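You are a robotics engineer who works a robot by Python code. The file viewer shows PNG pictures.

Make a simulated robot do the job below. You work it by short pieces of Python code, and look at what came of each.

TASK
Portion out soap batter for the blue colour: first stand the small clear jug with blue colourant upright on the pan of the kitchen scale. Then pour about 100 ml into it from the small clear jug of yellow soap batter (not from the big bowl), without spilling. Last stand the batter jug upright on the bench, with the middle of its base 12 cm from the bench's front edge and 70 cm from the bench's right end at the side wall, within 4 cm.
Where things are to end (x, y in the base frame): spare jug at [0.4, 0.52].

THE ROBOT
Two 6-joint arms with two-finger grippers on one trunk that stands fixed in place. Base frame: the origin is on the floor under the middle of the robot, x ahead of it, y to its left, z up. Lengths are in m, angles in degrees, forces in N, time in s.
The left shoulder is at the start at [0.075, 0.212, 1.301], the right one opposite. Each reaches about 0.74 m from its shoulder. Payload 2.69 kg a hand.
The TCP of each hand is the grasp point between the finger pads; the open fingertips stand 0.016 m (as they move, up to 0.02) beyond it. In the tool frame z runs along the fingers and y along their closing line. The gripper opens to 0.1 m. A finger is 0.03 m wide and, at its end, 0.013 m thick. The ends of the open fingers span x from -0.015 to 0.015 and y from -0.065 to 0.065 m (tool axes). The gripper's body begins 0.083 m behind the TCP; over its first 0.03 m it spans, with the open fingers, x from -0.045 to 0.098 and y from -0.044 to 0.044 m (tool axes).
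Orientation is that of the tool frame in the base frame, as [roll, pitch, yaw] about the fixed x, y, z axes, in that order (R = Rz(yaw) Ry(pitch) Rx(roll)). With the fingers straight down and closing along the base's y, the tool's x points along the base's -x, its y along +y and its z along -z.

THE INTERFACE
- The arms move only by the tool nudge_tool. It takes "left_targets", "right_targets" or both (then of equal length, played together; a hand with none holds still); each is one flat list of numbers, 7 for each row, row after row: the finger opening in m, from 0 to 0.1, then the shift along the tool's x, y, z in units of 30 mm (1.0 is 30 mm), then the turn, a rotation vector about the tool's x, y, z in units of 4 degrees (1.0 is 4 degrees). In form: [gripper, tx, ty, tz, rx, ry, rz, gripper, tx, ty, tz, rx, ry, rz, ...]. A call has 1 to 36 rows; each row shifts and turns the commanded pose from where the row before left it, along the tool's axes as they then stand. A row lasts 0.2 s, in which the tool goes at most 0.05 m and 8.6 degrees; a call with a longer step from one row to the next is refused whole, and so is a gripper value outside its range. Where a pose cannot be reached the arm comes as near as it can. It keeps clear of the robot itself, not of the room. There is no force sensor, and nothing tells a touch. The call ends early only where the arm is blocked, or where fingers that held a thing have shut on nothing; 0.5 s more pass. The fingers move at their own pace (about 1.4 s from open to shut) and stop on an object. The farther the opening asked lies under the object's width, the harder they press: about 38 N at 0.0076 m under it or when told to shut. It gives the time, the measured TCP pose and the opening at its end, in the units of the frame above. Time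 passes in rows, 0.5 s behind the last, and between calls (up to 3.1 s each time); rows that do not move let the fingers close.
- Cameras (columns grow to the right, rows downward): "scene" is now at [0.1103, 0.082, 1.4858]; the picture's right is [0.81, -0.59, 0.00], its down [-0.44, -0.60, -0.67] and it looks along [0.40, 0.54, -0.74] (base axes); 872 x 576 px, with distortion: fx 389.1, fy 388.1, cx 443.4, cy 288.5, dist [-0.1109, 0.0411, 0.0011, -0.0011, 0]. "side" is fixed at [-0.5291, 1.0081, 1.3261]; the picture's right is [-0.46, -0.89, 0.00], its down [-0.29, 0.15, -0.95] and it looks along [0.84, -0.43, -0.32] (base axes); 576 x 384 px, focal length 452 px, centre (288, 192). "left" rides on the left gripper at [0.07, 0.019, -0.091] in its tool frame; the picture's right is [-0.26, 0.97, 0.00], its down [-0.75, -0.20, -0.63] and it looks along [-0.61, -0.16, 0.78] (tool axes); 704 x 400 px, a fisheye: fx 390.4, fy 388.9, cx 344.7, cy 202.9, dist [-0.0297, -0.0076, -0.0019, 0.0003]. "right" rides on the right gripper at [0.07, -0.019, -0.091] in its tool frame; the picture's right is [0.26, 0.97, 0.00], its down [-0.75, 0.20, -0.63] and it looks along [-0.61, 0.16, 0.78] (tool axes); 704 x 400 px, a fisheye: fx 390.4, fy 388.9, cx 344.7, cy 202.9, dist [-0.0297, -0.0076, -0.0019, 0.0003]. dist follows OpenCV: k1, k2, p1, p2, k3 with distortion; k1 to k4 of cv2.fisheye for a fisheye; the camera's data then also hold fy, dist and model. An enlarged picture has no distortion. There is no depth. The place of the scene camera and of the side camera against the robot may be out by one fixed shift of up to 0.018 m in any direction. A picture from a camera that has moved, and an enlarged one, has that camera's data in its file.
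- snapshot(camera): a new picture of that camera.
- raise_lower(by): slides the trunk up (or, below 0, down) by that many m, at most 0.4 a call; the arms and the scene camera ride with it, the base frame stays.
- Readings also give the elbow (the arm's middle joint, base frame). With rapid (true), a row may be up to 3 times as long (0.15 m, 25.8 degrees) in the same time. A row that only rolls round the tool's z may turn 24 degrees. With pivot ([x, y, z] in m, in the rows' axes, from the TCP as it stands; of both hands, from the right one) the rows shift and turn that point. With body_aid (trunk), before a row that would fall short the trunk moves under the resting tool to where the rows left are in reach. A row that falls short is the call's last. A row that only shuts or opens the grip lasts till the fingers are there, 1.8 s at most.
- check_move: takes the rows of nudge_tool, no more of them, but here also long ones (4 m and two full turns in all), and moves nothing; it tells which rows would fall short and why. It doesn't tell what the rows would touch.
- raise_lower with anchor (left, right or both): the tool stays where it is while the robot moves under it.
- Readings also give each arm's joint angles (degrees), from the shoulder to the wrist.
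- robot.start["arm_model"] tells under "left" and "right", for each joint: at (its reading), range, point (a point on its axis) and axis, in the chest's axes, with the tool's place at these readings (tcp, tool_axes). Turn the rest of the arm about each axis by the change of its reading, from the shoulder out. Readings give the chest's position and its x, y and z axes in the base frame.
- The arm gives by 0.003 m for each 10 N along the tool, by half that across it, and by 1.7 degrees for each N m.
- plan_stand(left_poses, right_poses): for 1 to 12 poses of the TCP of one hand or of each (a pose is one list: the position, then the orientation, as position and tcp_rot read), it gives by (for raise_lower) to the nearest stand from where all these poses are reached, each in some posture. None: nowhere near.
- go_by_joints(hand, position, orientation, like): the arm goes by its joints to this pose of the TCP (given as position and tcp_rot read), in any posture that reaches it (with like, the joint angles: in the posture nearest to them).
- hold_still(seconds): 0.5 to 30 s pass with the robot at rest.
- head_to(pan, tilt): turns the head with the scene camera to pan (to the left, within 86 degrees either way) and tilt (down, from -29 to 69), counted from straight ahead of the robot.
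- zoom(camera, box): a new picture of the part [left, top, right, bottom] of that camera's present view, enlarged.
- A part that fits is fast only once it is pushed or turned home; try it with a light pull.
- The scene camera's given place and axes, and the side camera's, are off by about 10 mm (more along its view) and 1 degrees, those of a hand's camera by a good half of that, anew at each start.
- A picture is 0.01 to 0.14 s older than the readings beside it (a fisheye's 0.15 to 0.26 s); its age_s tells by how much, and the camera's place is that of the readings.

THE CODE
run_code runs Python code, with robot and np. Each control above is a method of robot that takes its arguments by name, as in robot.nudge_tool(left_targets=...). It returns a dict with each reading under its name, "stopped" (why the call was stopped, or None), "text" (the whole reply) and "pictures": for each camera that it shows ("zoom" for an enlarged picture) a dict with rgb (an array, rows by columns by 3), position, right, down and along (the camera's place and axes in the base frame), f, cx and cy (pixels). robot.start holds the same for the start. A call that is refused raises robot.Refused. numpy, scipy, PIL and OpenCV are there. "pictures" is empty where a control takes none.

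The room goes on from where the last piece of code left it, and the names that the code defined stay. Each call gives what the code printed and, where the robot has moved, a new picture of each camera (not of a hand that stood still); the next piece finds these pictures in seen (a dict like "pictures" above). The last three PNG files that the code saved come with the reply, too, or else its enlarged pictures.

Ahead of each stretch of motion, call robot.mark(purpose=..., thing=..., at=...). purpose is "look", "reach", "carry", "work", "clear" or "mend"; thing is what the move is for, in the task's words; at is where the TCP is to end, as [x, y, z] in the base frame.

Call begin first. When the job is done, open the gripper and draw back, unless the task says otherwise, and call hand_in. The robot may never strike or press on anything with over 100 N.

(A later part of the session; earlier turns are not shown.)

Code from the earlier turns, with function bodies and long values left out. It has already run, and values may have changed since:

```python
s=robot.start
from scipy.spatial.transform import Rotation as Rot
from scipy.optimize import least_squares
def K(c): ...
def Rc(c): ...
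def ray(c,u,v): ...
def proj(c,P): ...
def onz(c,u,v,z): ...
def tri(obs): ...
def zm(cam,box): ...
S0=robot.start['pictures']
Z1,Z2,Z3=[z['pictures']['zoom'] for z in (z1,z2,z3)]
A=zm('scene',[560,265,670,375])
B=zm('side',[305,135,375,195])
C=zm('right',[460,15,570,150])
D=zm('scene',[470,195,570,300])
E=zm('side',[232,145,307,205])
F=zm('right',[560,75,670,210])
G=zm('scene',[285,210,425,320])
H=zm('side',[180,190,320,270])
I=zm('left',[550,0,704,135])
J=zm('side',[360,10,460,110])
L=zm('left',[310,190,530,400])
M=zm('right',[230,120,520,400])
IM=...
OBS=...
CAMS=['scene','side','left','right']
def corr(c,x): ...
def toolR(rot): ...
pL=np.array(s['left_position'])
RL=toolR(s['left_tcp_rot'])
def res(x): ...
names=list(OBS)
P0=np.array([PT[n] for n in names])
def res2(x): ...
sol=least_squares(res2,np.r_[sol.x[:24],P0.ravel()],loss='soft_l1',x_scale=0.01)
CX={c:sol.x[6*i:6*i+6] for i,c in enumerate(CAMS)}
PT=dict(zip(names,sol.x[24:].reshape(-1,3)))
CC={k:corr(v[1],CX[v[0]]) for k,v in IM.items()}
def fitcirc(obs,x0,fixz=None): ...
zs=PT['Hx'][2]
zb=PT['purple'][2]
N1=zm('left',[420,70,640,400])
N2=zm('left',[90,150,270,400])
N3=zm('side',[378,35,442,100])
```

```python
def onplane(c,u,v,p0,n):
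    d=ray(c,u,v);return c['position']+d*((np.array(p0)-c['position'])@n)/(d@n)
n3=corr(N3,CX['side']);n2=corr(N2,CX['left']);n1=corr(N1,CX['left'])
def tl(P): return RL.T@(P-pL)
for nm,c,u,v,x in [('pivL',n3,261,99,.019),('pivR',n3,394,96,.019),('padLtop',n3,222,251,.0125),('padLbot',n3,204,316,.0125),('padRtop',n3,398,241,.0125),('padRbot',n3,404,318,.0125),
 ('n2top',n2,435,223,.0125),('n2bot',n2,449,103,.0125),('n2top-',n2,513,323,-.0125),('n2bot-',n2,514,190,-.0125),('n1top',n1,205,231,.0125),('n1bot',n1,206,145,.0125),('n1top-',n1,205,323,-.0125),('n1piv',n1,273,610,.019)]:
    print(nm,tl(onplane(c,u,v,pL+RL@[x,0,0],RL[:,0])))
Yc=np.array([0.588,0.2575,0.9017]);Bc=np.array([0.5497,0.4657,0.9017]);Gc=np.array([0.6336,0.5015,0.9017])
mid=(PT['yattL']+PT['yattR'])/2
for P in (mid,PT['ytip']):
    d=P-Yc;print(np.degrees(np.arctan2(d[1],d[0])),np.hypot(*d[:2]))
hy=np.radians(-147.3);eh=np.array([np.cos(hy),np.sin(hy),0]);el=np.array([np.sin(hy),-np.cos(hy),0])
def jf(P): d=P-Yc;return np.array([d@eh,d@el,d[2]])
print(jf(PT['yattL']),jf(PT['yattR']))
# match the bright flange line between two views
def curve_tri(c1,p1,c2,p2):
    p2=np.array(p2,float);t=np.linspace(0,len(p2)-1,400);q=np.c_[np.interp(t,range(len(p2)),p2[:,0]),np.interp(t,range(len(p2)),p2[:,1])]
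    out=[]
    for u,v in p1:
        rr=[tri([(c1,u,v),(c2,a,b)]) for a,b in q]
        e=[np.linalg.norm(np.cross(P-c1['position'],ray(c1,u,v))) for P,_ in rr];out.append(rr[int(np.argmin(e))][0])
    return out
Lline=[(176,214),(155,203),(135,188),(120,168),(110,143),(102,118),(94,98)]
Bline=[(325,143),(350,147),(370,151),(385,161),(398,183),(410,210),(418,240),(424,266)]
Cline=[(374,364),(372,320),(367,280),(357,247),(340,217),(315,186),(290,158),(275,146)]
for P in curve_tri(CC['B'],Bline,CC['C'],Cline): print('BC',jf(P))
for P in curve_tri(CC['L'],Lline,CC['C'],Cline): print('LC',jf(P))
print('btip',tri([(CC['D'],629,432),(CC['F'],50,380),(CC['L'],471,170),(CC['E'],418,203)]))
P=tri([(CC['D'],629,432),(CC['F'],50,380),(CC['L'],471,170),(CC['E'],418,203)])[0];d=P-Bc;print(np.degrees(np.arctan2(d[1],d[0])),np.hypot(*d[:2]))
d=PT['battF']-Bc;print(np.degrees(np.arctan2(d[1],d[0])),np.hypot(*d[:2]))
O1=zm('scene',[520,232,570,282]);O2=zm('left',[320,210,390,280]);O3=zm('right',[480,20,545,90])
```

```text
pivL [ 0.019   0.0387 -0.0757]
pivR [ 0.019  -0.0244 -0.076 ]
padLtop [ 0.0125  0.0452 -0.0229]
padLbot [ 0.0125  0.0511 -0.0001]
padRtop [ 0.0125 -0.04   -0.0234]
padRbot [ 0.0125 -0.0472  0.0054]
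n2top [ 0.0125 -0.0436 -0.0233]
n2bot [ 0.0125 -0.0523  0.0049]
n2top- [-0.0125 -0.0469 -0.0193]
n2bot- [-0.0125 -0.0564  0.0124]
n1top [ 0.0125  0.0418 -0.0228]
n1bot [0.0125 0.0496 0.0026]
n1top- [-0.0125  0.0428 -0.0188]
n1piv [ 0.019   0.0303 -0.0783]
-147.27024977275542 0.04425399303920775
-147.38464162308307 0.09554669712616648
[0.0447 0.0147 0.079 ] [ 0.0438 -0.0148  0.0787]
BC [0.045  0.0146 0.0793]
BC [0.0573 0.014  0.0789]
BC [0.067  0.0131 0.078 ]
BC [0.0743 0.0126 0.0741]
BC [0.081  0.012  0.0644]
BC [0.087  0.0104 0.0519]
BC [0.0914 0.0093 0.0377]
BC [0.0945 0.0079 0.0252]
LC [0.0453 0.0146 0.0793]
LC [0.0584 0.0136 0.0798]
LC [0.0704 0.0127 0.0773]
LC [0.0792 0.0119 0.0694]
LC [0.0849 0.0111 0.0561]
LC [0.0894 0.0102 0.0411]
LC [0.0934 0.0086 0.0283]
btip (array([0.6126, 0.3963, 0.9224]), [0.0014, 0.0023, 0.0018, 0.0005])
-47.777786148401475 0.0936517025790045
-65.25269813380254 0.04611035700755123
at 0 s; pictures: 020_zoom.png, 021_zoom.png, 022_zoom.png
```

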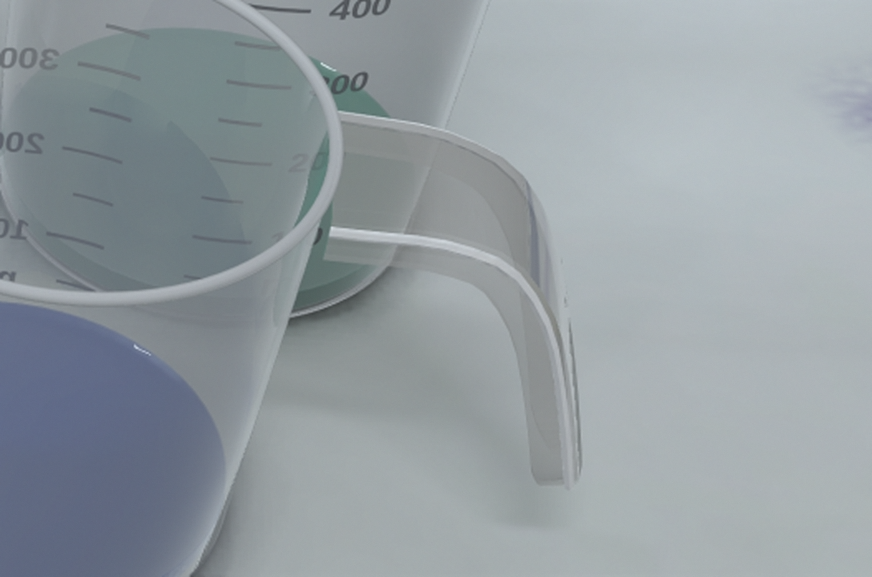

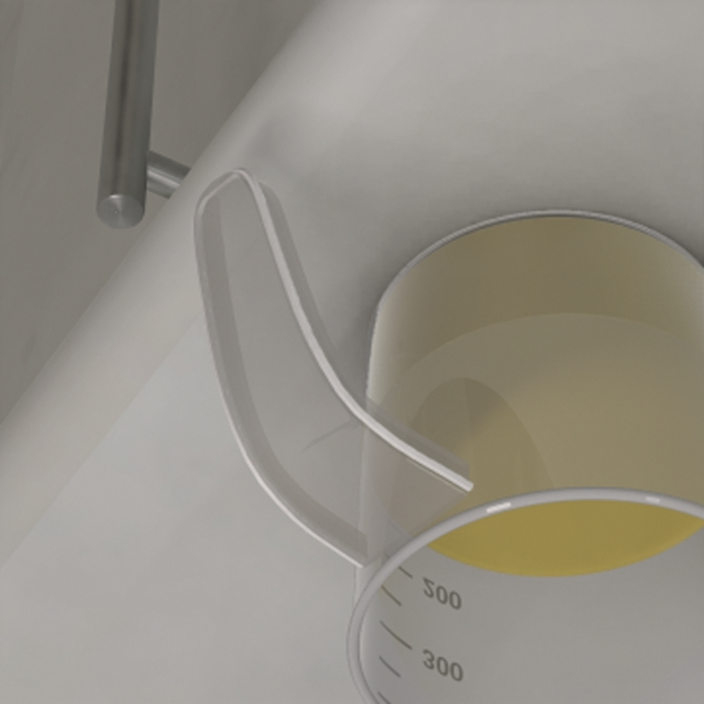

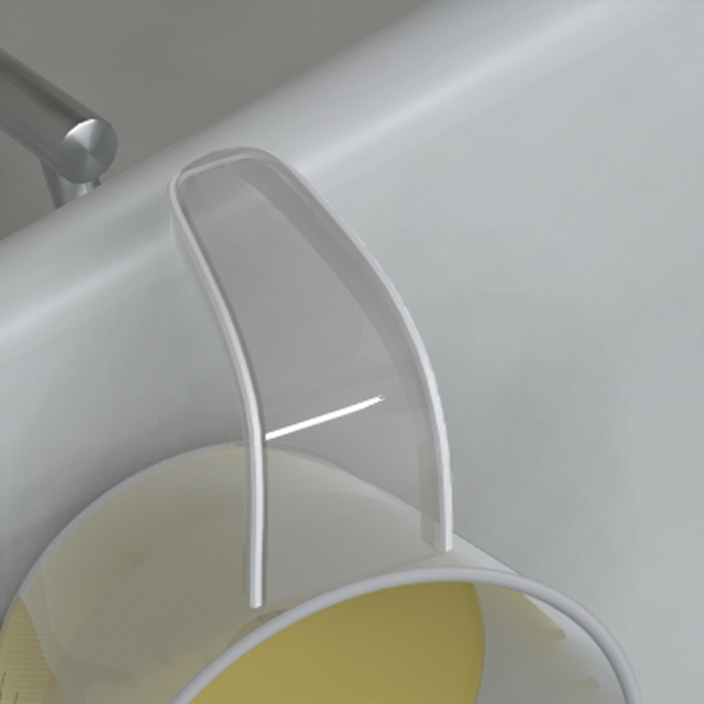

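```python
AM=s['arm_model']['left'];q0=np.array(AM['at']);rng=np.array(AM['range'])
CH0=np.array(s['chest position']);CA=np.array(s['chest axes']).T
def fk(q,dz=0,full=False):
    R=np.eye(3);t=np.zeros(3);pts=[]
    for i in range(7):
        p=np.array(AM['point'][i]);a=np.array(AM['axis'][i]);pts.append(R@p+t)
        if i==2: continue
        Ri=Rot.from_rotvec(a/np.linalg.norm(a)*np.radians(q[i]-q0[i])).as_matrix()
        t=R@(p-Ri@p)+t;R=R@Ri
    ch=CH0+[0,0,dz]
    P=CA@(R@np.array(AM['tcp'])+t)+ch;Rt=CA@R@np.array(AM['tool_axes']).T
    return (P,Rt,[CA@p+ch for p in pts]) if full else (P,Rt)
idx=[0,1,3,4,5,6]
def ik(P,R,qi,dz=0):
    def r(x):
        q=np.zeros(7);q[idx]=x;p,Rt=fk(q,dz)
        return np.r_[(p-P)*5,Rot.from_matrix(Rt@R.T).as_rotvec()]
    so=least_squares(r,np.clip(np.array(qi)[idx],rng[idx,0]+.01,rng[idx,1]-.01),bounds=(rng[idx,0],rng[idx,1]),xtol=1e-6,ftol=1e-8,x_scale=30)
    q=np.zeros(7);q[idx]=so.x;return q,np.linalg.norm(so.fun)
def RT(psi,phi):
    a,b=np.radians([psi,phi]);z=np.array([np.cos(a)*np.cos(b),np.sin(a)*np.cos(b),-np.sin(b)]);x=np.array([np.cos(a)*np.sin(b),np.sin(a)*np.sin(b),np.cos(b)])
    return np.c_[x,np.cross(z,x),z]
def u2(a): return np.array([np.cos(np.radians(a)),np.sin(np.radians(a)),0])
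# jug point cloud (x toward spout, z up, origin at base middle)
HP=np.array([(0.043,0.0793,0.0157),(0.057,0.079,0.015),(0.067,0.078,0.014),(0.0743,0.074,0.0136),(0.081,0.0644,0.013),(0.087,0.052,0.0115),(0.0914,0.0377,0.0103),(0.0955,0.021,0.009)])
def jugcloud():
    body=[((0.039+0.0042*z/0.083)*np.cos(a),(0.039+0.0042*z/0.083)*np.sin(a),z) for z in np.linspace(0,0.083,29) for a in np.linspace(0,2*np.pi,90,endpoint=False)]
    rim=[]
    for a in np.linspace(-np.pi,np.pi,120,endpoint=False):
        r=0.045+0.0105*np.exp(-(a/0.3)**2);rim.append((r*np.cos(a),r*np.sin(a),0.0838))
    t=np.linspace(0,len(HP)-1,40);hp=np.c_[[np.interp(t,range(len(HP)),HP[:,k]) for k in range(3)]].T
    tg=np.gradient(hp[:,:2],axis=0);tg/=np.linalg.norm(tg,axis=1)[:,None];nin=np.c_[tg[:,1],-tg[:,0]]
    h=[(-(p[0]+n[0]*d),w*p[2],p[1]+n[1]*d) for p,n in zip(hp,nin) for d in(0,0.004,0.008) for w in np.linspace(-1,1,9)]
    return np.array(body),np.array(rim),np.array(h)
JB,JR,JH=jugcloud()
def Rz(a): return Rot.from_euler('z',a,degrees=True).as_matrix()
def place(c,P,R): return c@R.T+P
FP=np.array([(-0.076,0.022,0.047),(-0.06,0.035,0.05),(-0.04,0.041,0.055),(-0.024,0.045,0.059),(-0.023,0.0425,0.059),(0.005,0.05,0.065),(0.016,0.053,0.065)])
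fz=np.r_[np.linspace(-0.076,0.016,32),-0.023]
FING=np.array([(x,sg*y,z) for sg in(-1,1) for z in fz for y in np.linspace(np.interp(z,FP[:,0],FP[:,1]),np.interp(z,FP[:,0],FP[:,2]),4) for x in np.linspace(-.015,.015,7)])
BODY=np.array([(x,y,z) for z in(-0.083,-0.1,-0.113) for x in np.linspace(-.045,.098,30) for y in np.linspace(-.044,.044,19)])
from scipy.spatial import cKDTree as KD
def dist(a,b): return KD(b).query(a)[0].min()
d=PT['gattF']-Gc;gh=np.degrees(np.arctan2(d[1],d[0]))-18.2
gt=tri([(CC['E'],156,289),(CC['F'],424,342),(n1,358,259)]);print(gh,gt,np.degrees(np.arctan2(*(gt[0]-Gc)[1::-1])))
GRN=place(np.r_[JB,JR,JH],Gc,Rz(gh-180));BH=place(JH,Bc,Rz(132.7));BR=place(JR,Bc,Rz(132.7));BB=place(JB,Bc,Rz(132.7))
for phi in(15,25,35):
  for psi in(-20,-10,0,10,15,20,25,30):
    R=RT(psi,phi);P=Bc+[0,0,0.04]-R[:,2]*0.008;f=place(np.r_[FING,BODY],P,R)
    q,e=ik(P,R,[40,60,0,60,-60,60,40])
    print(phi,psi,'green %.3f handle %.3f rim %.3f body %.3f'%(dist(f,GRN),dist(f,BH),dist(f,BR),dist(f,BB)),q.round(0),round(e,3))
```

```text
145.92959881854347 (array([0.5555, 0.5532, 0.9215]), [0.0013, 0.0016, 0.0015]) 146.5096215832162
15 -20 green 0.005 handle 0.033 rim 0.018 body 0.006 [  24.   37.    0.   14.  -40.   59. -124.] 0.0
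15 -10 green 0.005 handle 0.027 rim 0.017 body 0.006 [  12.   35.    0.   41.  -36.   36. -117.] 0.0
15 0 green 0.005 handle 0.022 rim 0.017 body 0.006 [   7.   32.    0.   55.  -33.   18. -119.] 0.0
15 10 green 0.010 handle 0.019 rim 0.018 body 0.006 [   5.   27.    0.   68.   -9.   -2. -143.] 0.014
15 15 green 0.014 handle 0.015 rim 0.019 body 0.006 [   6.   39.    0.   64. -143.    0.    4.] 0.0
15 20 green 0.019 handle 0.012 rim 0.020 body 0.006 [  6.  31.   0.  60. -98.  -7. -47.] 0.0
15 25 green 0.025 handle 0.011 rim 0.020 body 0.006 [  7.  26.   0.  61. -79. -14. -70.] 0.0
15 30 green 0.031 handle 0.011 rim 0.021 body 0.006 [   8.   42.    0.   69. -164.   14.   31.] 0.233
25 -20 green 0.005 handle 0.033 rim 0.009 body 0.005 [  19.   41.    0.   31.  -55.   49. -105.] 0.0
25 -10 green 0.005 handle 0.028 rim 0.007 body 0.005 [ 11.  40.   0.  46. -58.  32. -93.] 0.0
25 0 green 0.005 handle 0.023 rim 0.008 body 0.005 [  8.  38.   0.  55. -69.  19. -77.] 0.0
25 10 green 0.009 handle 0.018 rim 0.010 body 0.005 [   7.   40.    0.   62. -108.   12.  -32.] 0.0
25 15 green 0.013 handle 0.015 rim 0.011 body 0.005 [   7.   43.    0.   71. -148.   18.   12.] 0.0
25 20 green 0.017 handle 0.012 rim 0.012 body 0.005 [   7.   42.    0.   76. -164.   25.   30.] 0.015
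25 25 green 0.023 handle 0.012 rim 0.013 body 0.005 [   8.   43.    0.   76. -164.   28.   32.] 0.082
25 30 green 0.028 handle 0.011 rim 0.014 body 0.005 [   9.   43.    0.   76. -164.   32.   34.] 0.147
35 -20 green 0.005 handle 0.034 rim 0.005 body 0.003 [ 19.  45.   0.  36. -72.  48. -87.] 0.0
35 -10 green 0.005 handle 0.028 rim 0.001 body 0.003 [ 13.  44.   0.  49. -81.  36. -69.] 0.0
35 0 green 0.005 handle 0.022 rim 0.002 body 0.003 [ 10.  45.   0.  58. -99.  28. -44.] 0.0
35 10 green 0.008 handle 0.017 rim 0.001 body 0.003 [  10.   45.    0.   67. -128.   28.   -8.] 0.0
35 15 green 0.011 handle 0.014 rim 0.002 body 0.003 [  10.   45.    0.   71. -142.   31.    9.] 0.0
35 20 green 0.016 handle 0.012 rim 0.004 body 0.003 [  10.   44.    0.   75. -154.   36.   22.] 0.0
35 25 green 0.021 handle 0.010 rim 0.005 body 0.003 [  11.   43.    0.   78. -163.   42.   31.] 0.0
35 30 green 0.027 handle 0.007 rim 0.006 body 0.003 [  12.   43.    0.   78. -164.   45.   35.] 0.051
at 0 s; pictures: none, as the robot has not moved
```

```python
PTS=np.array(AM['point']);AX=np.array(AM['axis']);AX[idx]/=np.linalg.norm(AX[idx],axis=1)[:,None]
def rod(a,t):
    Kx=np.array([[0,-a[2],a[1]],[a[2],0,-a[0]],[-a[1],a[0],0]]);return np.eye(3)+np.sin(t)*Kx+(1-np.cos(t))*Kx@Kx
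def fkj(q,dz=0):
    R=CA.copy();t=CH0+[0,0,dz];pts=[];axs=[]
    for i in range(7):
        pts.append(R@PTS[i]+t);axs.append(R@AX[i])
        if i==2: continue
        Ri=rod(AX[i],np.radians(q[i]-q0[i]));t=R@(PTS[i]-Ri@PTS[i])+t;R=R@Ri
    return R@np.array(AM['tcp'])+t,R@np.array(AM['tool_axes']).T,np.array(pts),np.array(axs)
def ikf(P,R,qi,dz=0,n=60):
    q=np.array(qi,float)
    for _ in range(n):
        p,Rt,pts,axs=fkj(q,dz);e=np.r_[(P-p)*4,Rot.from_matrix(R@Rt.T).as_rotvec()]
        if np.linalg.norm(e)<1e-5: break
        Jm=np.array([np.r_[4*np.cross(axs[i],p-pts[i]),axs[i]] for i in idx]).T
        dq=np.linalg.solve(Jm.T@Jm+1e-4*np.eye(6),Jm.T@e);dq*=min(1,0.3/np.abs(dq).max());q[idx]+=np.degrees(dq)
    return q,np.linalg.norm(e)
wrap=lambda a:(a+180)%360-180
def both(P,R,dz):
    q,e=ikf(P,R,[10,50,0,80,-120,30,0],dz)
    if q[5]<0: q=q+[0,0,0,0,180,-2*q[5],180]
    q=wrap(q);return q[idx].round(0),round(e,3)
Sc=np.array([0.319,0.663,0.9255]);Tc=np.array([0.40,0.52,0.907])
PHI=25;GH=0.04;GD=0.008
def grasp(base,psi,phi=PHI):
    R=RT(psi,phi);return base+[0,0,GH]-R[:,2]*GD,R
LIP=np.array([0.0555,0,0.0838])
def pourpose(lip,psi,tilt,phi=PHI):
    Rj=Rz(psi)@Rot.from_euler('y',tilt,degrees=True).as_matrix();base=lip-Rj@LIP
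    R=Rj@RT(0,phi);return base+Rj@[0,0,GH]-R[:,2]*GD,R,base,Rj
for dz in(0.05,0,-0.1,-0.2):
    print('dz',dz)
    for nm,(P,R) in [('blue15',grasp(Bc,15)),('blue20',grasp(Bc,20)),('sc40',grasp(Sc,40)),('sc60',grasp(Sc,60)),('sc80',grasp(Sc,80)),('yel',grasp(Yc,32.7)),('put20',grasp(Tc,20)),('put45',grasp(Tc,45)),('put70',grasp(Tc,70))]:
        print(' ',nm,*both(P,R,dz),'pre',*both(P-R[:,2]*0.1,R,dz))
    for psi in(30,45,60,90):
        print('  pour',psi,*[both(*pourpose(Sc+[0,0,0.084+h]-u2(psi)*b,psi,t)[:2],dz) for t,h,b in((0,0.1,0.06),(50,0.04,0.015),(75,0.025,0.015))])
```

```text
dz 0.05
  blue15 [ 10.  27.  52. -57.   0. -93.] 0.0 pre [ -11.   47.   96. -171.   25.   42.] 0.0
  blue20 [  10.   37.   63. -168.   14.   28.] 0.0 pre [-10.  43. 101. 180.  33.  49.] 0.0
  sc40 [-24.  62.  81. 158.  21.  99.] 0.0 pre [-47.  71. 110. 149.  42. 118.] 0.0
  sc60 [-17.  57.  85. 166.  47.  93.] 0.0 pre [-32.  62. 115. 166.  68. 100.] 0.0
  sc80 [ -6.  52.  81. 165.  68.  93.] 0.0 pre [-13.  50. 110. 164.  91.  90.] 0.0
  yel [ 18.   1.  77. 132.  47.  57.] 0.0 pre [  1. -14. 104. 129.  49.  39.] 0.0
  put20 [-18.  51.  88. 173.  14.  64.] 0.0 pre [-39.  60. 116. 152.  29.  93.] 0.0
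  put45 [-12.  40.  98. 158.  48.  75.] 0.0 pre [-26.  38. 124. 156.  63.  72.] 0.0
  put70 [ -1.  30.  94. 147.  75.  80.] 0.0 pre [ -7.  17. 117. 136.  86.  67.] 0.0
  pour 30 (array([-71.,  93., 118., 128.,  53., 152.]), np.float64(0.0)) (array([-61., 105.,  76., -43.,  27., -16.]), np.float64(0.122)) (array([   3.,   82.,   43., -100.,   95.,  -16.]), np.float64(0.0))
  pour 45 (array([-57.,  91., 127., 157.,  64., 132.]), np.float64(0.0)) (array([-59., 110.,  80., -58.,  26.,  18.]), np.float64(0.095)) (array([  3.,  81.,  45., -98.,  96.,   1.]), np.float64(0.0))
  pour 60 (array([-37.,  78., 129., 174.,  81., 110.]), np.float64(0.0)) (array([-55., 113.,  83., -64.,  30.,  41.]), np.float64(0.007)) (array([  4.,  80.,  46., -96.,  96.,  18.]), np.float64(0.0))
  pour 90 (array([ -2.,  51., 116., 164., 113.,  85.]), np.float64(0.0)) (array([  -5.,   83.,   79., -111.,   81.,   79.]), np.float64(0.0)) (array([  9.,  78.,  44., -97.,  94.,  48.]), np.float64(0.0))
dz 0
  blue15 [   7.   43.   71. -148.   18.   12.] 0.0 pre [ -12.   56.  106. -169.   33.   50.] 0.0
  blue20 [   7.   42.   77. -167.   26.   32.] 0.0 pre [ -10.   51.  110. -176.   42.   53.] 0.0
  sc40 [-31.  73.  91. 164.  28. 105.] 0.0 pre [-57.  89. 119. 152.  53. 134.] 0.0
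  sc60 [-22.  67.  94. 175.  53.  96.] 0.0 pre [-35.  77. 123. 175.  75. 109.] 0.0
  sc80 [ -9.  60.  90. 174.  75.  93.] 0.0 pre [-13.  60. 117. 174.  99.  93.] 0.0
  yel [ 17.   2.  89. 139.  55.  47.] 0.0 pre [  2. -15. 114. 134.  56.  29.] 0.0
  put20 [-22.  61.  99. 176.  22.  71.] 0.0 pre [-45.  75. 126. 153.  40. 105.] 0.0
  put45 [-14.  49. 108. 166.  57.  74.] 0.0 pre [-25.  49. 134. 163.  74.  75.] 0.0
  put70 [ -1.  36. 104. 153.  84.  75.] 0.0 pre [ -5.  22. 127. 140.  96.  61.] 0.0
  pour 30 (array([-86., 111., 126., 124.,  72., 167.]), np.float64(0.228)) (array([-47., 103.,  74., -74.,  36.,  11.]), np.float64(0.313)) (array([  1.,  88.,  45., -95.,  99., -15.]), np.float64(0.0))
  pour 45 (array([-82., 132., 133., 160.,  87., 173.]), np.float64(0.131)) (array([-36., 102.,  82., -86.,  44.,  37.]), np.float64(0.242)) (array([  1.,  88.,  47., -92.,  99.,   2.]), np.float64(0.0))
  pour 60 (array([ -43.,  100.,  134., -175.,   84.,  129.]), np.float64(0.0)) (array([-57., 121.,  84., -65.,  28.,  49.]), np.float64(0.165)) (array([  3.,  87.,  48., -91., 100.,  19.]), np.float64(0.0))
  pour 90 (array([  0.,  60., 121., 174., 121.,  87.]), np.float64(0.0)) (array([  -8.,   92.,   80., -101.,   80.,   80.]), np.float64(0.0)) (array([ 10.,  83.,  46., -94.,  99.,  50.]), np.float64(0.0))
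dz -0.1
  blue15 [   7.   57.   90. -151.   36.   30.] 0.0 pre [ -11.   79.  120. -162.   45.   68.] 0.0
  blue20 [   8.   55.   94. -160.   43.   39.] 0.0 pre [  -7.   73.  123. -164.   55.   66.] 0.0
  sc40 [-56. 111. 106. 161.  45. 150.] 0.0 pre [-79. 120. 144. 128.  79. 175.] 0.888
  sc60 [ -33.   97.  105. -169.   58.  115.] 0.0 pre [ -63.  141.  131. -167.   76.  172.] 0.111
  sc80 [ -13.   81.  101. -166.   83.   98.] 0.0 pre [ -11.   86.  124. -160.  106.  106.] 0.0
  yel [ 22.   5. 106. 148.  73.  34.] 0.0 pre [ 11. -16. 128. 136.  74.  15.] 0.0
  put20 [-30.  89. 117. 174.  37. 101.] 0.0 pre [-81. 143. 144. 139.  93. 170.] 0.283
  put45 [ -14.   71.  122. -177.   72.   83.] 0.0 pre [ -19.   80.  147. -174.   94.   94.] 0.0
  put70 [  3.  51. 118. 169. 102.  74.] 0.0 pre [  5.  38. 141. 152. 122.  55.] 0.0
  pour 30 (array([ -75.,  104.,  154.,   90.,   50., -169.]), np.float64(1.802)) (array([-44., 117.,  80., -67.,  36.,  19.]), np.float64(0.568)) (array([-51., 120.,  41., -36.,  89., -26.]), np.float64(0.0))
  pour 45 (array([ -91.,  124.,  173.,   80.,   69., -143.]), np.float64(2.446)) (array([-38., 120.,  85., -71.,  41.,  40.]), np.float64(0.522)) (array([  9.,  97.,  43., -92., 111.,   0.]), np.float64(0.0))
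  pour 60 (array([ -52.,  148.,  145., -160.,   67.,  172.]), np.float64(0.581)) (array([-22., 116.,  86., -77.,  60.,  57.]), np.float64(0.415)) (array([ 12.,  96.,  44., -91., 112.,  18.]), np.float64(0.0))
  pour 90 (array([   9.,   80.,  124., -161.,  129.,   94.]), np.float64(0.0)) (array([-10., 109.,  78., -85.,  81.,  77.]), np.float64(0.1)) (array([ 22.,  91.,  43., -96., 112.,  50.]), np.float64(0.0))
dz -0.2
  blue15 [  11.   72.   98. -141.   46.   37.] 0.0 pre [ -15.  118.  125. -158.   41.  105.] 0.0
  blue20 [  13.   69.  102. -148.   54.   43.] 0.0 pre [  -2.  102.  126. -147.   55.   83.] 0.0
  sc40 [ -53.  108.  145.   95.   28. -150.] 2.084 pre [ -70.  109.  167.   90.   45. -148.] 2.4
  sc60 [ -51.  135.  111. -146.   39.  138.] 0.601 pre [ -31.  136.  142. -139.   58.  138.] 0.838
  sc80 [ -31.  120.  101. -137.   69.  120.] 0.008 pre [ -19.  128.  121. -126.   85.  127.] 0.1
  yel [ 33.  11. 115. 154.  92.  27.] 0.0 pre [ 29. -11. 137. 135.  99.   6.] 0.0
  put20 [-34. 118. 131. 167.  40. 139.] 0.421 pre [ -55.  118.  167.   82.   38. -151.] 2.131
  put45 [ -13.  103.  127. -156.   73.  103.] 0.0 pre [ -18.  132.  150. -147.   81.  136.] 0.0
  put70 [  12.   69.  124. -171.  114.   77.] 0.0 pre [ 25.  58. 145. 176. 144.  60.] 0.0
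  pour 30 (array([ -65.,  104.,  166.,   83.,   39., -154.]), np.float64(2.37)) (array([ -3., 109.,  75., -80.,  76.,  17.]), np.float64(0.69)) (array([  54.,   96.,   30., -139.,  131.,  -33.]), np.float64(0.0))
  pour 45 (array([  63.,  133., -170., -180.,   16., -124.]), np.float64(2.521)) (array([  4., 109.,  79., -84.,  84.,  36.]), np.float64(0.595)) (array([-50., 126.,  22., -32., 110., -17.]), np.float64(0.0))
  pour 60 (array([ -19.,  143.,  146., -115.,   62.,  119.]), np.float64(0.958)) (array([ 22., 105.,  78., -93., 103.,  50.]), np.float64(0.405)) (array([-49., 127.,  24., -29., 109.,   0.]), np.float64(0.0))
  pour 90 (array([  21.,   95.,  120., -143.,  130.,   92.]), np.float64(0.0)) (array([ 13., 109.,  69., -91., 104.,  69.]), np.float64(0.054)) (array([  58.,   91.,   31., -131.,  130.,   39.]), np.float64(0.0))
at 0 s; pictures: none, as the robot has not moved
```

```python
def negb(P,R,dz,qi=[0,60,0,90,30,-70,-110]):
    q,e=ikf(P,R,qi,dz)
    if q[5]>0: q=q+[0,0,0,0,180,-2*q[5],180]
    return wrap(q),e
def smin(q,dz):
    p,Rt,pts,axs=fkj(q,dz);Jm=np.array([np.cross(axs[i],pts[5]-pts[i]) for i in(0,1,3)]).T
    return np.linalg.svd(Jm)[1][-1]
for dz in(0,0.06):
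  for psi in(75,90,105,120,135):
    print('dz',dz,'psi',psi)
    for t,h,b in((0,0.06,0.08),(20,0.06,0.05),(40,0.05,0.02),(55,0.035,0.015),(75,0.025,0.015),(85,0.02,0.015)):
        P,R,_,_=pourpose(Sc+[0,0,0.084+h]-u2(psi)*b,psi,t);q,e=negb(P,R,dz)
        print('   ',t,q[idx].round(0),round(e,3),'smin %.3f'%smin(q,dz),P.round(3))
```

```text
dz 0 psi 75
    0 [ -18.   27.  120.  -37.  -88. -102.] 0.0 smin 0.154 [0.282 0.525 1.029]
    20 [ -22.   62.  132.   12. -101.  -81.] 0.0 smin 0.082 [0.287 0.544 1.053]
    40 [-45. 117. 123.  65. -46. -60.] 0.237 smin 0.039 [0.295 0.572 1.069]
    55 [-38. 117. 108.  94. -45. -88.] 0.125 smin 0.020 [0.297 0.582 1.073]
    75 [  -1.   90.   79.   99.  -93. -116.] 0.0 smin 0.069 [0.301 0.595 1.085]
    85 [  20.   79.   56.   86. -114. -128.] 0.0 smin 0.055 [0.303 0.604 1.088]
dz 0 psi 90
    0 [  -1.   23.  106.  -43. -101. -100.] 0.0 smin 0.190 [0.319 0.52  1.029]
    20 [  -0.   45.  118.   -0. -118.  -90.] 0.0 smin 0.152 [0.319 0.54  1.053]
    40 [-12.  85. 116.  57. -92. -66.] 0.0 smin 0.066 [0.319 0.569 1.069]
    55 [-15.  96. 104.  83. -76. -77.] 0.0 smin 0.049 [0.319 0.579 1.073]
    75 [   3.   87.   78.   97.  -94. -101.] 0.0 smin 0.074 [0.319 0.593 1.085]
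    85 [  19.   80.   56.   91. -109. -113.] 0.0 smin 0.055 [0.319 0.602 1.088]
dz 0 psi 105
    0 [  15.   23.   85.  -43. -109.  -91.] 0.0 smin 0.160 [0.356 0.525 1.029]
    20 [  15.   39.   99.   -8. -123.  -88.] 0.0 smin 0.165 [0.351 0.544 1.053]
    40 [   8.   66.  104.   45. -114.  -67.] 0.0 smin 0.123 [0.343 0.572 1.069]
    55 [  3.  80.  97.  71. -98. -68.] 0.0 smin 0.094 [0.341 0.582 1.073]
    75 [  7.  84.  76.  93. -95. -86.] 0.0 smin 0.076 [0.337 0.595 1.085]
    85 [  18.   81.   57.   94. -103.  -98.] 0.0 smin 0.056 [0.335 0.604 1.088]
dz 0 psi 120
    0 [  31.   25.   56.  -38. -112.  -78.] 0.0 smin 0.108 [0.39  0.539 1.029]
    20 [  28.   37.   76.  -10. -122.  -80.] 0.0 smin 0.131 [0.38  0.557 1.053]
    40 [  22.   57.   87.   33. -121.  -66.] 0.0 smin 0.124 [0.366 0.582 1.069]
    55 [  16.   71.   86.   61. -109.  -62.] 0.0 smin 0.105 [0.361 0.59  1.073]
    75 [ 12.  81.  72.  88. -96. -73.] 0.0 smin 0.076 [0.354 0.602 1.085]
    85 [ 16.  81.  59.  95. -98. -84.] 0.0 smin 0.058 [0.349 0.61  1.088]
dz 0 psi 135
    0 [  49.   28.   21.  -30. -107.  -63.] 0.084 smin 0.034 [0.42  0.562 1.029]
    20 [  46.   37.   40.  -11. -112.  -70.] 0.0 smin 0.064 [0.406 0.576 1.053]
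    40 [  35.   52.   64.   23. -119.  -65.] 0.0 smin 0.093 [0.386 0.596 1.069]
    55 [  27.   64.   71.   51. -113.  -58.] 0.0 smin 0.092 [0.378 0.604 1.073]
    75 [ 17.  78.  68.  83. -96. -61.] 0.0 smin 0.073 [0.369 0.613 1.085]
    85 [ 15.  82.  60.  95. -92. -69.] 0.0 smin 0.060 [0.362 0.62  1.088]
dz 0.06 psi 75
    0 [-19.  21. 107. -44. -76. -94.] 0.0 smin 0.191 [0.282 0.525 1.029]
    20 [-18.  44. 121.  -3. -94. -93.] 0.0 smin 0.146 [0.287 0.544 1.053]
    40 [-25.  80. 117.  45. -76. -78.] 0.0 smin 0.074 [0.295 0.572 1.069]
    55 [-22.  88. 105.  73. -69. -92.] 0.0 smin 0.071 [0.297 0.582 1.073]
    75 [   0.   80.   77.   89.  -93. -118.] 0.0 smin 0.084 [0.301 0.595 1.085]
    85 [  20.   72.   50.   79. -109. -134.] 0.0 smin 0.049 [0.303 0.604 1.088]
dz 0.06 psi 90
    0 [ -3.  18.  94. -47. -91. -91.] 0.0 smin 0.175 [0.319 0.52  1.029]
    20 [  -2.   36.  109.  -10. -107.  -92.] 0.0 smin 0.178 [0.319 0.54  1.053]
    40 [ -7.  65. 110.  40. -99. -76.] 0.0 smin 0.124 [0.319 0.569 1.069]
    55 [ -8.  77. 101.  66. -86. -81.] 0.0 smin 0.102 [0.319 0.579 1.073]
    75 [   4.   78.   75.   87.  -93. -103.] 0.0 smin 0.085 [0.319 0.593 1.085]
    85 [  19.   72.   51.   83. -104. -118.] 0.0 smin 0.050 [0.319 0.602 1.088]
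dz 0.06 psi 105
    0 [  13.   19.   73.  -44. -101.  -82.] 0.0 smin 0.142 [0.356 0.525 1.029]
    20 [  12.   33.   91.  -13. -112.  -85.] 0.0 smin 0.158 [0.351 0.544 1.053]
    40 [   7.   55.   98.   32. -110.  -73.] 0.0 smin 0.138 [0.343 0.572 1.069]
    55 [  3.  69.  93.  59. -97. -72.] 0.0 smin 0.114 [0.341 0.582 1.073]
    75 [  7.  76.  73.  84. -92. -89.] 0.0 smin 0.083 [0.337 0.595 1.085]
    85 [  18.   73.   52.   87.  -99. -103.] 0.0 smin 0.052 [0.335 0.604 1.088]
dz 0.06 psi 120
    0 [  33.   22.   40.  -38. -102.  -67.] 0.0 smin 0.077 [0.39  0.539 1.029]
    20 [  26.   33.   67.  -12. -112.  -76.] 0.0 smin 0.118 [0.38  0.557 1.053]
    40 [  19.   50.   81.   26. -113.  -69.] 0.0 smin 0.122 [0.366 0.582 1.069]
    55 [  14.   63.   81.   52. -104.  -65.] 0.0 smin 0.109 [0.361 0.59  1.073]
    75 [ 12.  73.  69.  81. -92. -76.] 0.0 smin 0.080 [0.354 0.602 1.085]
    85 [ 16.  74.  54.  89. -94. -88.] 0.0 smin 0.055 [0.349 0.61  1.088]
dz 0.06 psi 135
    0 [  46.   25.   18.  -28. -103.  -58.] 0.183 smin 0.027 [0.42  0.562 1.029]
    20 [ 49.  34.  21. -12. -97. -64.] 0.0 smin 0.025 [0.406 0.576 1.053]
    40 [  33.   48.   57.   19. -110.  -65.] 0.0 smin 0.083 [0.386 0.596 1.069]
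    55 [  25.   58.   66.   45. -105.  -60.] 0.0 smin 0.087 [0.378 0.604 1.073]
    75 [ 16.  71.  64.  76. -92. -64.] 0.0 smin 0.073 [0.369 0.613 1.085]
    85 [ 15.  74.  56.  89. -88. -73.] 0.0 smin 0.058 [0.362 0.62  1.088]
at 0 s; pictures: none, as the robot has not moved
```

```python
YEL=place(np.r_[JB,JR,JH],Yc,Rz(32.7));BLU=np.r_[BH,BR,BB]
PSB=20;PHB=24
Pg,Rg=grasp(Bc,PSB,PHB);Ppre=Pg-Rg[:,2]*0.09
qpre,e=negb(Ppre,Rg,0,[0,50,0,100,0,-40,-130]);print(Pg,Ppre,qpre,e)
for a in np.linspace(0,1,11):
    q=q0+(qpre-q0)*a;p,R,pts,_=fkj(q);f=place(np.r_[FING,BODY],p,R)
    ln=Ppre-pL;ln/=np.linalg.norm(ln)
    print(round(a,1),p.round(3),'elbow',pts[3].round(3),'wrist',pts[5].round(3),'off line %.3f'%np.linalg.norm(np.cross(p-pL,ln)),'jugs %.3f'%dist(f,np.r_[YEL,BLU,GRN]))
for b in np.linspace(0.09,0,10):
    f=place(np.r_[FING,BODY],Pg-Rg[:,2]*b,Rg);print(round(b,2),'green %.3f handle %.3f rim %.3f body %.3f minz %.3f'%(dist(f,GRN),dist(f,BH),dist(f,BR),dist(f,BB),f[:,2].min()))
```

```text
[0.5428 0.4632 0.945 ] [0.4656 0.4351 0.9816] [  -8.5287   23.354     0.      104.3601  -13.4766  -36.7866 -139.1515] 1.044976964507864e-07
0.0 [0.248 0.291 1.218] elbow [0.09  0.468 1.436] wrist [0.248 0.291 1.423] off line 0.002 jugs 0.340
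0.1 [0.28  0.239 1.218] elbow [0.102 0.486 1.393] wrist [0.263 0.312 1.409] off line 0.060 jugs 0.311
0.2 [0.316 0.201 1.238] elbow [0.109 0.496 1.346] wrist [0.278 0.333 1.39 ] off line 0.113 jugs 0.282
0.3 [0.356 0.185 1.267] elbow [0.113 0.5   1.299] wrist [0.29  0.353 1.364] off line 0.157 jugs 0.274
0.4 [0.399 0.196 1.294] elbow [0.113 0.495 1.251] wrist [0.301 0.372 1.333] off line 0.193 jugs 0.275
0.5 [0.442 0.232 1.307] elbow [0.109 0.483 1.204] wrist [0.308 0.387 1.296] off line 0.218 jugs 0.272
0.6 [0.479 0.285 1.295] elbow [0.101 0.464 1.16 ] wrist [0.312 0.398 1.255] off line 0.227 jugs 0.256
0.7 [0.504 0.345 1.252] elbow [0.091 0.438 1.12 ] wrist [0.312 0.403 1.209] off line 0.213 jugs 0.217
0.8 [0.513 0.398 1.18 ] elbow [0.079 0.406 1.085] wrist [0.309 0.4   1.161] off line 0.170 jugs 0.163
0.9 [0.5   0.431 1.086] elbow [0.066 0.369 1.057] wrist [0.301 0.39  1.112] off line 0.098 jugs 0.085
1.0 [0.466 0.435 0.982] elbow [0.053 0.328 1.035] wrist [0.29  0.371 1.065] off line 0.000 jugs 0.041
0.09 green 0.104 handle 0.072 rim 0.041 body 0.044 minz 0.961
0.08 green 0.095 handle 0.062 rim 0.032 body 0.037 minz 0.957
0.07 green 0.085 handle 0.053 rim 0.024 body 0.030 minz 0.953
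0.06 green 0.075 handle 0.044 rim 0.018 body 0.024 minz 0.949
0.05 green 0.065 handle 0.035 rim 0.015 body 0.019 minz 0.945
0.04 green 0.056 handle 0.027 rim 0.014 body 0.015 minz 0.941
0.03 green 0.046 handle 0.020 rim 0.014 body 0.013 minz 0.937
0.02 green 0.036 handle 0.016 rim 0.013 body 0.010 minz 0.933
0.01 green 0.027 handle 0.015 rim 0.013 body 0.007 minz 0.929
0.0 green 0.018 handle 0.012 rim 0.013 body 0.005 minz 0.925
at 0 s; pictures: none, as the robot has not moved
```

```python
rs=np.random.RandomState(0)
def allik(P,R,dz,n=40):
    out=[]
    for _ in range(n):
        qi=rs.uniform(rng[:,0],rng[:,1]);q,e=ikf(P,R,qi,dz,80);q=wrap(q)
        if e<1e-3 and all(np.abs(wrap(q-o)).max()>2 for o in out) and (q>rng[:,0]-25).all() and (q<rng[:,1]+25).all(): out.append(q)
    return [('' if ((q>=rng[:,0]-1e-6)&(q<=rng[:,1]+1e-6)).all() else 'X')+str(q[idx].round(0).astype(int).tolist()) for q in sorted(out,key=lambda q:q[5])]
for dz in(0.05,0,-0.1):
    print('dz',dz)
    for nm,(P,R),b in [('blue20',grasp(Bc,20),.08),('sc40',grasp(Sc,40),.08),('sc60',grasp(Sc,60),.08),('yel',grasp(Yc,32.7),.11),('yel15',grasp(Yc,32.7,15),.11),('yel psi20',grasp(Yc,20),.11),('put20',grasp(Tc,20),.11),('put45',grasp(Tc,45),.11)]:
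        print(' ',nm,*allik(P,R,dz),' | pre',*allik(P-R[:,2]*b,R,dz))
```

```text
dz 0.05
  blue20 [10, 23, 55, -44, -9, -107] X[10, 37, 63, -168, 14, 28]  | pre [-6, 20, 90, -20, -26, -135] X[-6, 42, 94, -179, 30, 46]
  sc40 [-23, 54, 60, -98, -11, -10] [-24, 62, 81, 158, 21, 99]  | pre [-41, 54, 84, -67, -23, -38] [-42, 69, 105, 151, 38, 115]
  sc60 [-16, 41, 71, -39, -37, -74] X[-17, 57, 85, 166, 47, 93]  | pre [-29, 38, 97, -36, -51, -82] X[-29, 61, 110, 166, 64, 99]
  yel [21, -5, 49, -80, -39, -87] [18, 1, 77, 132, 47, 57]  | pre X[1, -23, 80, -83, -39, -109] [-1, -16, 106, 129, 48, 37]
  yel15 [21, -3, 40, -105, -40, -61] [18, -3, 71, 109, 40, 74]  | pre [-1, -18, 70, -110, -37, -77] [-4, -20, 99, 105, 34, 58]
  yel psi20 [15, -3, 58, -71, -25, -102] [14, 7, 80, 151, 36, 41]  | pre [-5, -21, 92, -56, -29, -140] [-6, -3, 111, 154, 44, 24]
  put20 [-18, 46, 73, -118, -3, -9] X[-18, 51, 88, 173, 14, 64]  | pre [-40, 46, 96, -82, -14, -45] [-41, 61, 118, 150, 31, 95]
  put45 [-12, 23, 81, -49, -35, -92] [-12, 40, 98, 158, 48, 75]  | pre [-27, 11, 110, -48, -43, -109] [-27, 37, 127, 155, 64, 72]
dz 0
  blue20 [7, 24, 77, -13, -26, -138] X[7, 42, 77, -167, 26, 32]  | pre [-7, 24, 103, -12, -38, -140] X[-7, 49, 104, -174, 39, 49]
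  sc40 [-30, 58, 73, -60, -15, -44] X[-31, 73, 91, 164, 28, 105]  | pre [-50, 65, 95, -54, -30, -41] [-51, 86, 114, 154, 48, 129]
  sc60 [-21, 47, 86, -27, -45, -82] X[-22, 67, 94, 175, 53, 96]  | pre [-32, 46, 109, -28, -60, -83] X[-33, 75, 117, 175, 71, 106]
  yel [19, -8, 65, -68, -44, -107] [17, 2, 89, 139, 55, 47]  | pre X[2, -29, 91, -76, -42, -126] [0, -18, 116, 133, 55, 27]
  yel15 [17, -6, 57, -91, -39, -83] [15, -2, 86, 122, 45, 58]  | pre X[-2, -24, 82, -102, -35, -94] [-5, -22, 110, 117, 36, 41]
  yel psi20 [14, -6, 74, -51, -33, -128] [13, 9, 91, 158, 46, 34]  | pre X[-3, -26, 105, -46, -38, -159] [-4, -2, 121, 158, 55, 19]
  put20 [-22, 39, 92, -24, -15, -111] X[-22, 61, 99, 176, 22, 71]  | pre [-46, 51, 109, -57, -20, -66] [-47, 76, 128, 150, 42, 108]
  put45 [-13, 26, 96, -36, -45, -105] X[-14, 49, 108, 166, 57, 74]  | pre [-26, 12, 123, -39, -54, -121] [-26, 49, 136, 163, 76, 75]
dz -0.1
  blue20 X[-85, 164, 85, -23, -50, 20] [7, 33, 99, 0, -48, -143] [8, 55, 94, -160, 43, 39]  | pre X[-74, 152, 110, -24, -62, 3] [-4, 36, 121, -1, -59, -138] [-4, 69, 117, -163, 53, 60]
  sc40 X[-83, 118, 89, -46, -48, 13] [-53, 87, 91, -44, -29, -27] [-56, 111, 106, 161, 45, 150] X[-79, 133, 105, 157, 60, -180]  | pre
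  sc60 [-33, 71, 106, -10, -59, -73] X[-81, 125, 102, -10, -58, -2] X[-81, 149, 102, -169, 57, -176] X[-33, 97, 105, -169, 58, 115]  | pre
  yel [23, -11, 86, -54, -58, -133] [22, 5, 106, 148, 73, 34]  | pre X[11, -37, 107, -68, -55, -151] [9, -20, 130, 135, 73, 12]
  yel15 [19, -11, 81, -69, -46, -118] [17, 0, 105, 137, 59, 38]  | pre X[0, -37, 101, -85, -35, -131] X[-2, -27, 126, 130, 47, 16]
  yel psi20 [19, -8, 95, -36, -54, -151] X[18, 14, 108, 166, 66, 27]  | pre X[8, -32, 122, -42, -59, -177] [8, 3, 136, 161, 82, 15]
  put20 X[-86, 136, 101, -44, -64, 8] [-30, 59, 112, -14, -30, -101] X[-30, 89, 117, 174, 37, 101] X[-84, 158, 117, 158, 79, -175]  | pre
  put45 X[-82, 149, 116, -5, -73, 6] [-13, 37, 118, -20, -66, -114] X[-14, 71, 122, -177, 72, 83]  | pre X[-78, 140, 144, -9, -98, -6] [-19, 23, 144, -27, -82, -130] X[-19, 81, 149, -174, 96, 95]
at 0 s; pictures: none, as the robot has not moved
```

```python
def rpy(R): return Rot.from_matrix(R).as_euler('xyz',degrees=True).round(2).tolist()
robot.mark(purpose='reach',thing='small clear jug with blue colourant',at=Pg.round(4).tolist())
try:
    r=robot.go_by_joints(hand='left',position=Ppre.round(4).tolist(),orientation=rpy(Rg),like=qpre.round(1).tolist());print(r['text'])
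except robot.Refused as ex: print('refused',ex)
```

```text
clock: 4.0
left_position: [0.4666, 0.4361, 0.9813]
left_tcp_rot: [-179.5, -66.1, 19.5]
left_gripper_width: 0.0998
left_joint angles: [-8.4, 23.5, 0.0, 104.1, -13.4, -36.5, -139.2]
left_elbow: [0.0513, 0.3274, 1.0342]
right_position: [0.5267, 0.0032, 1.3244]
right_tcp_rot: [179.9, -0.1, -179.9]
right_gripper_width: 0.1001
right_joint angles: [115.4, 7.7, 0.0, 4.7, -156.6, 115.1, -160.5]
right_elbow: [0.3319, -0.118, 1.4512]
trunk travel left (down, up): [-0.858, 0.082]
chest position: [0.0012, 0.0013, 1.3002]
chest axes: [[1.0, 0.0, 0.0], [0.0, 1.0, -0.0002], [0.0, 0.0002, 1.0]]
head pan, tilt: [53.7, 47.6]
at 4 s; pictures: scene, left, side
```

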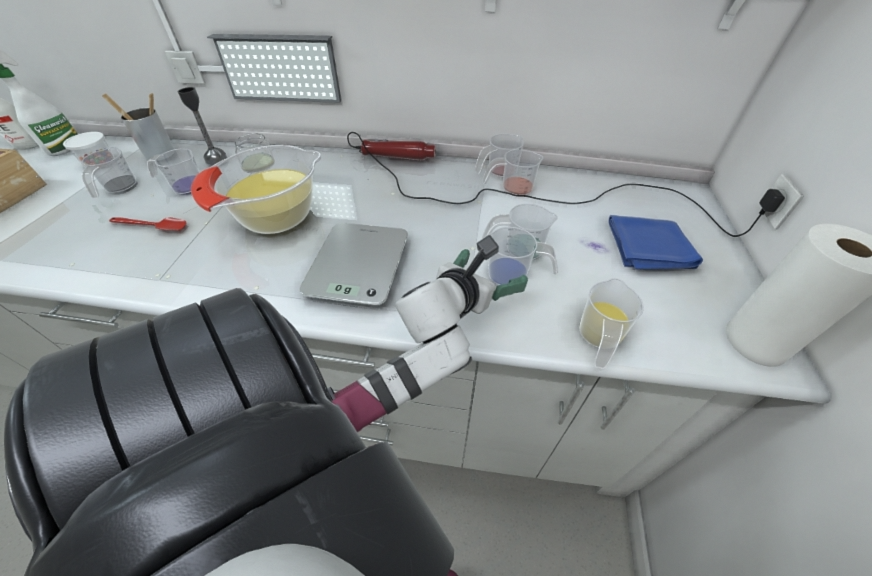

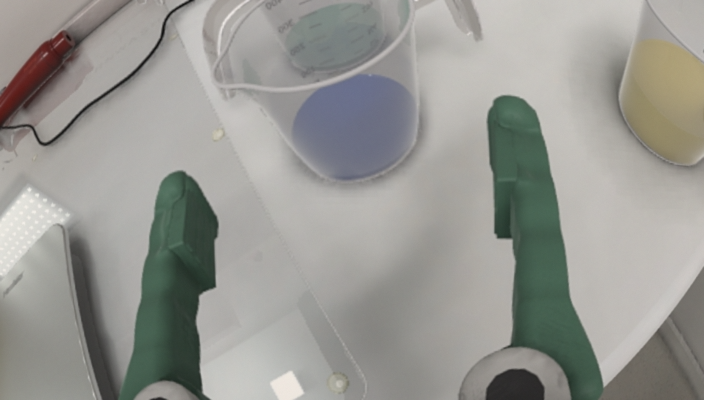

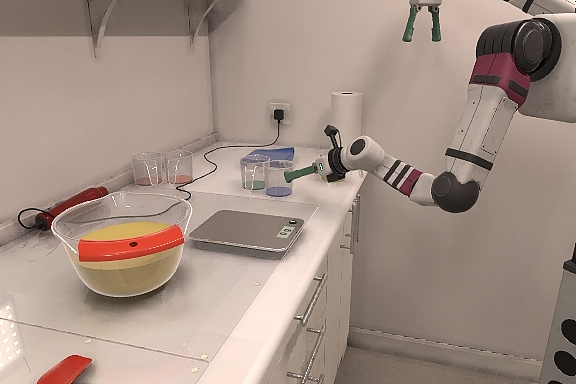

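```python
r1=r;S1=dict(seen)
Q1=zm('scene',[70,110,290,230]);Q2=zm('left',[180,0,500,220]);Q3=zm('scene',[440,215,560,315])
```

```text
at 4 s; pictures: 025_zoom.png, 026_zoom.png, 027_zoom.png
```

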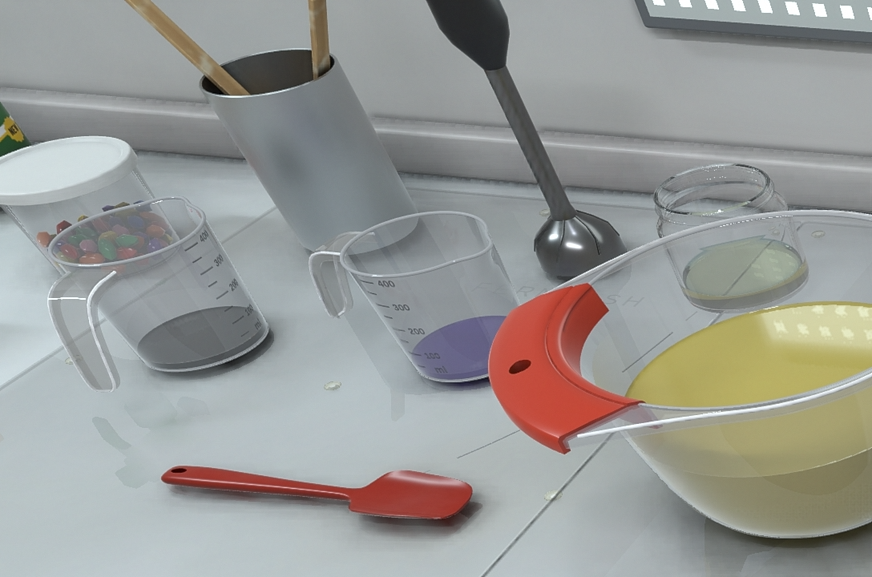

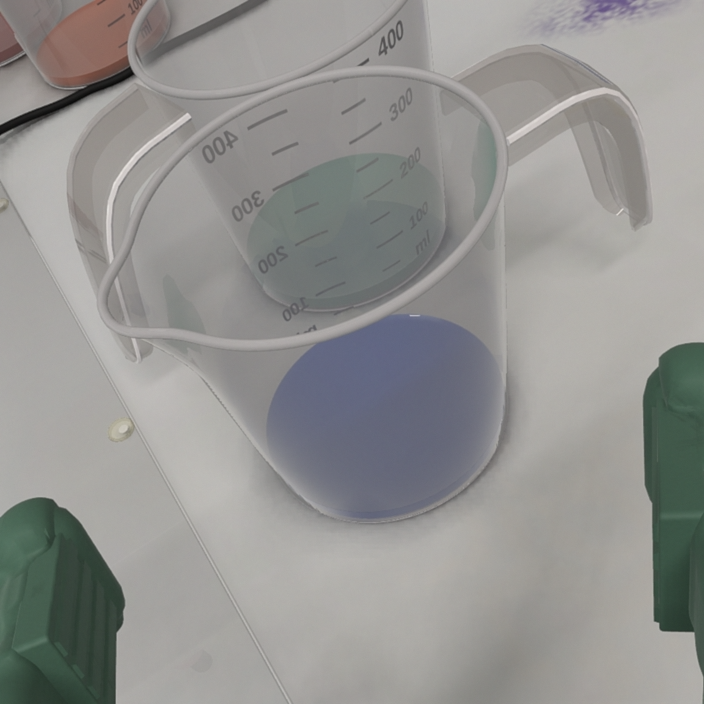

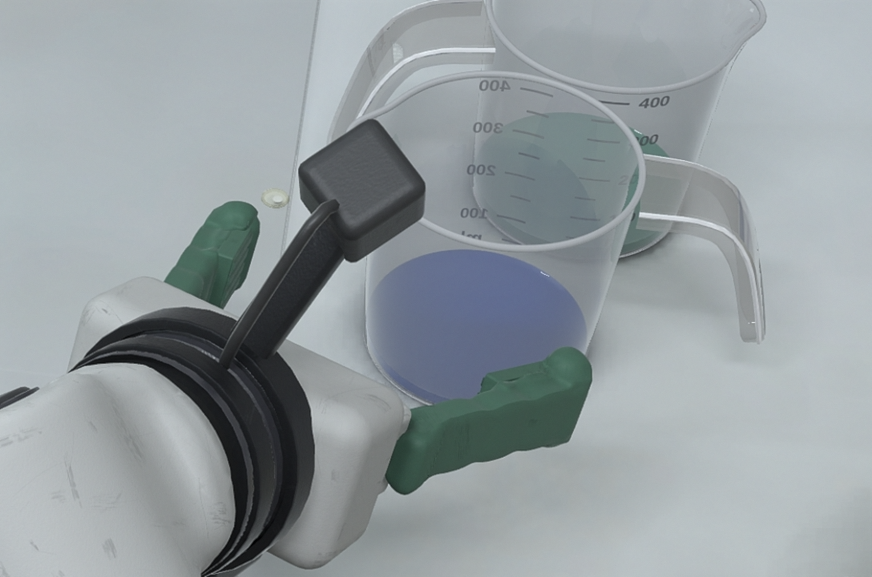

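```python
Q4=zm('side',[255,135,345,205]);Q5=zm('right',[550,0,680,170]);Q6=zm('left',[190,220,400,400])
```

```text
at 4 s; pictures: 028_zoom.png, 029_zoom.png, 030_zoom.png
```

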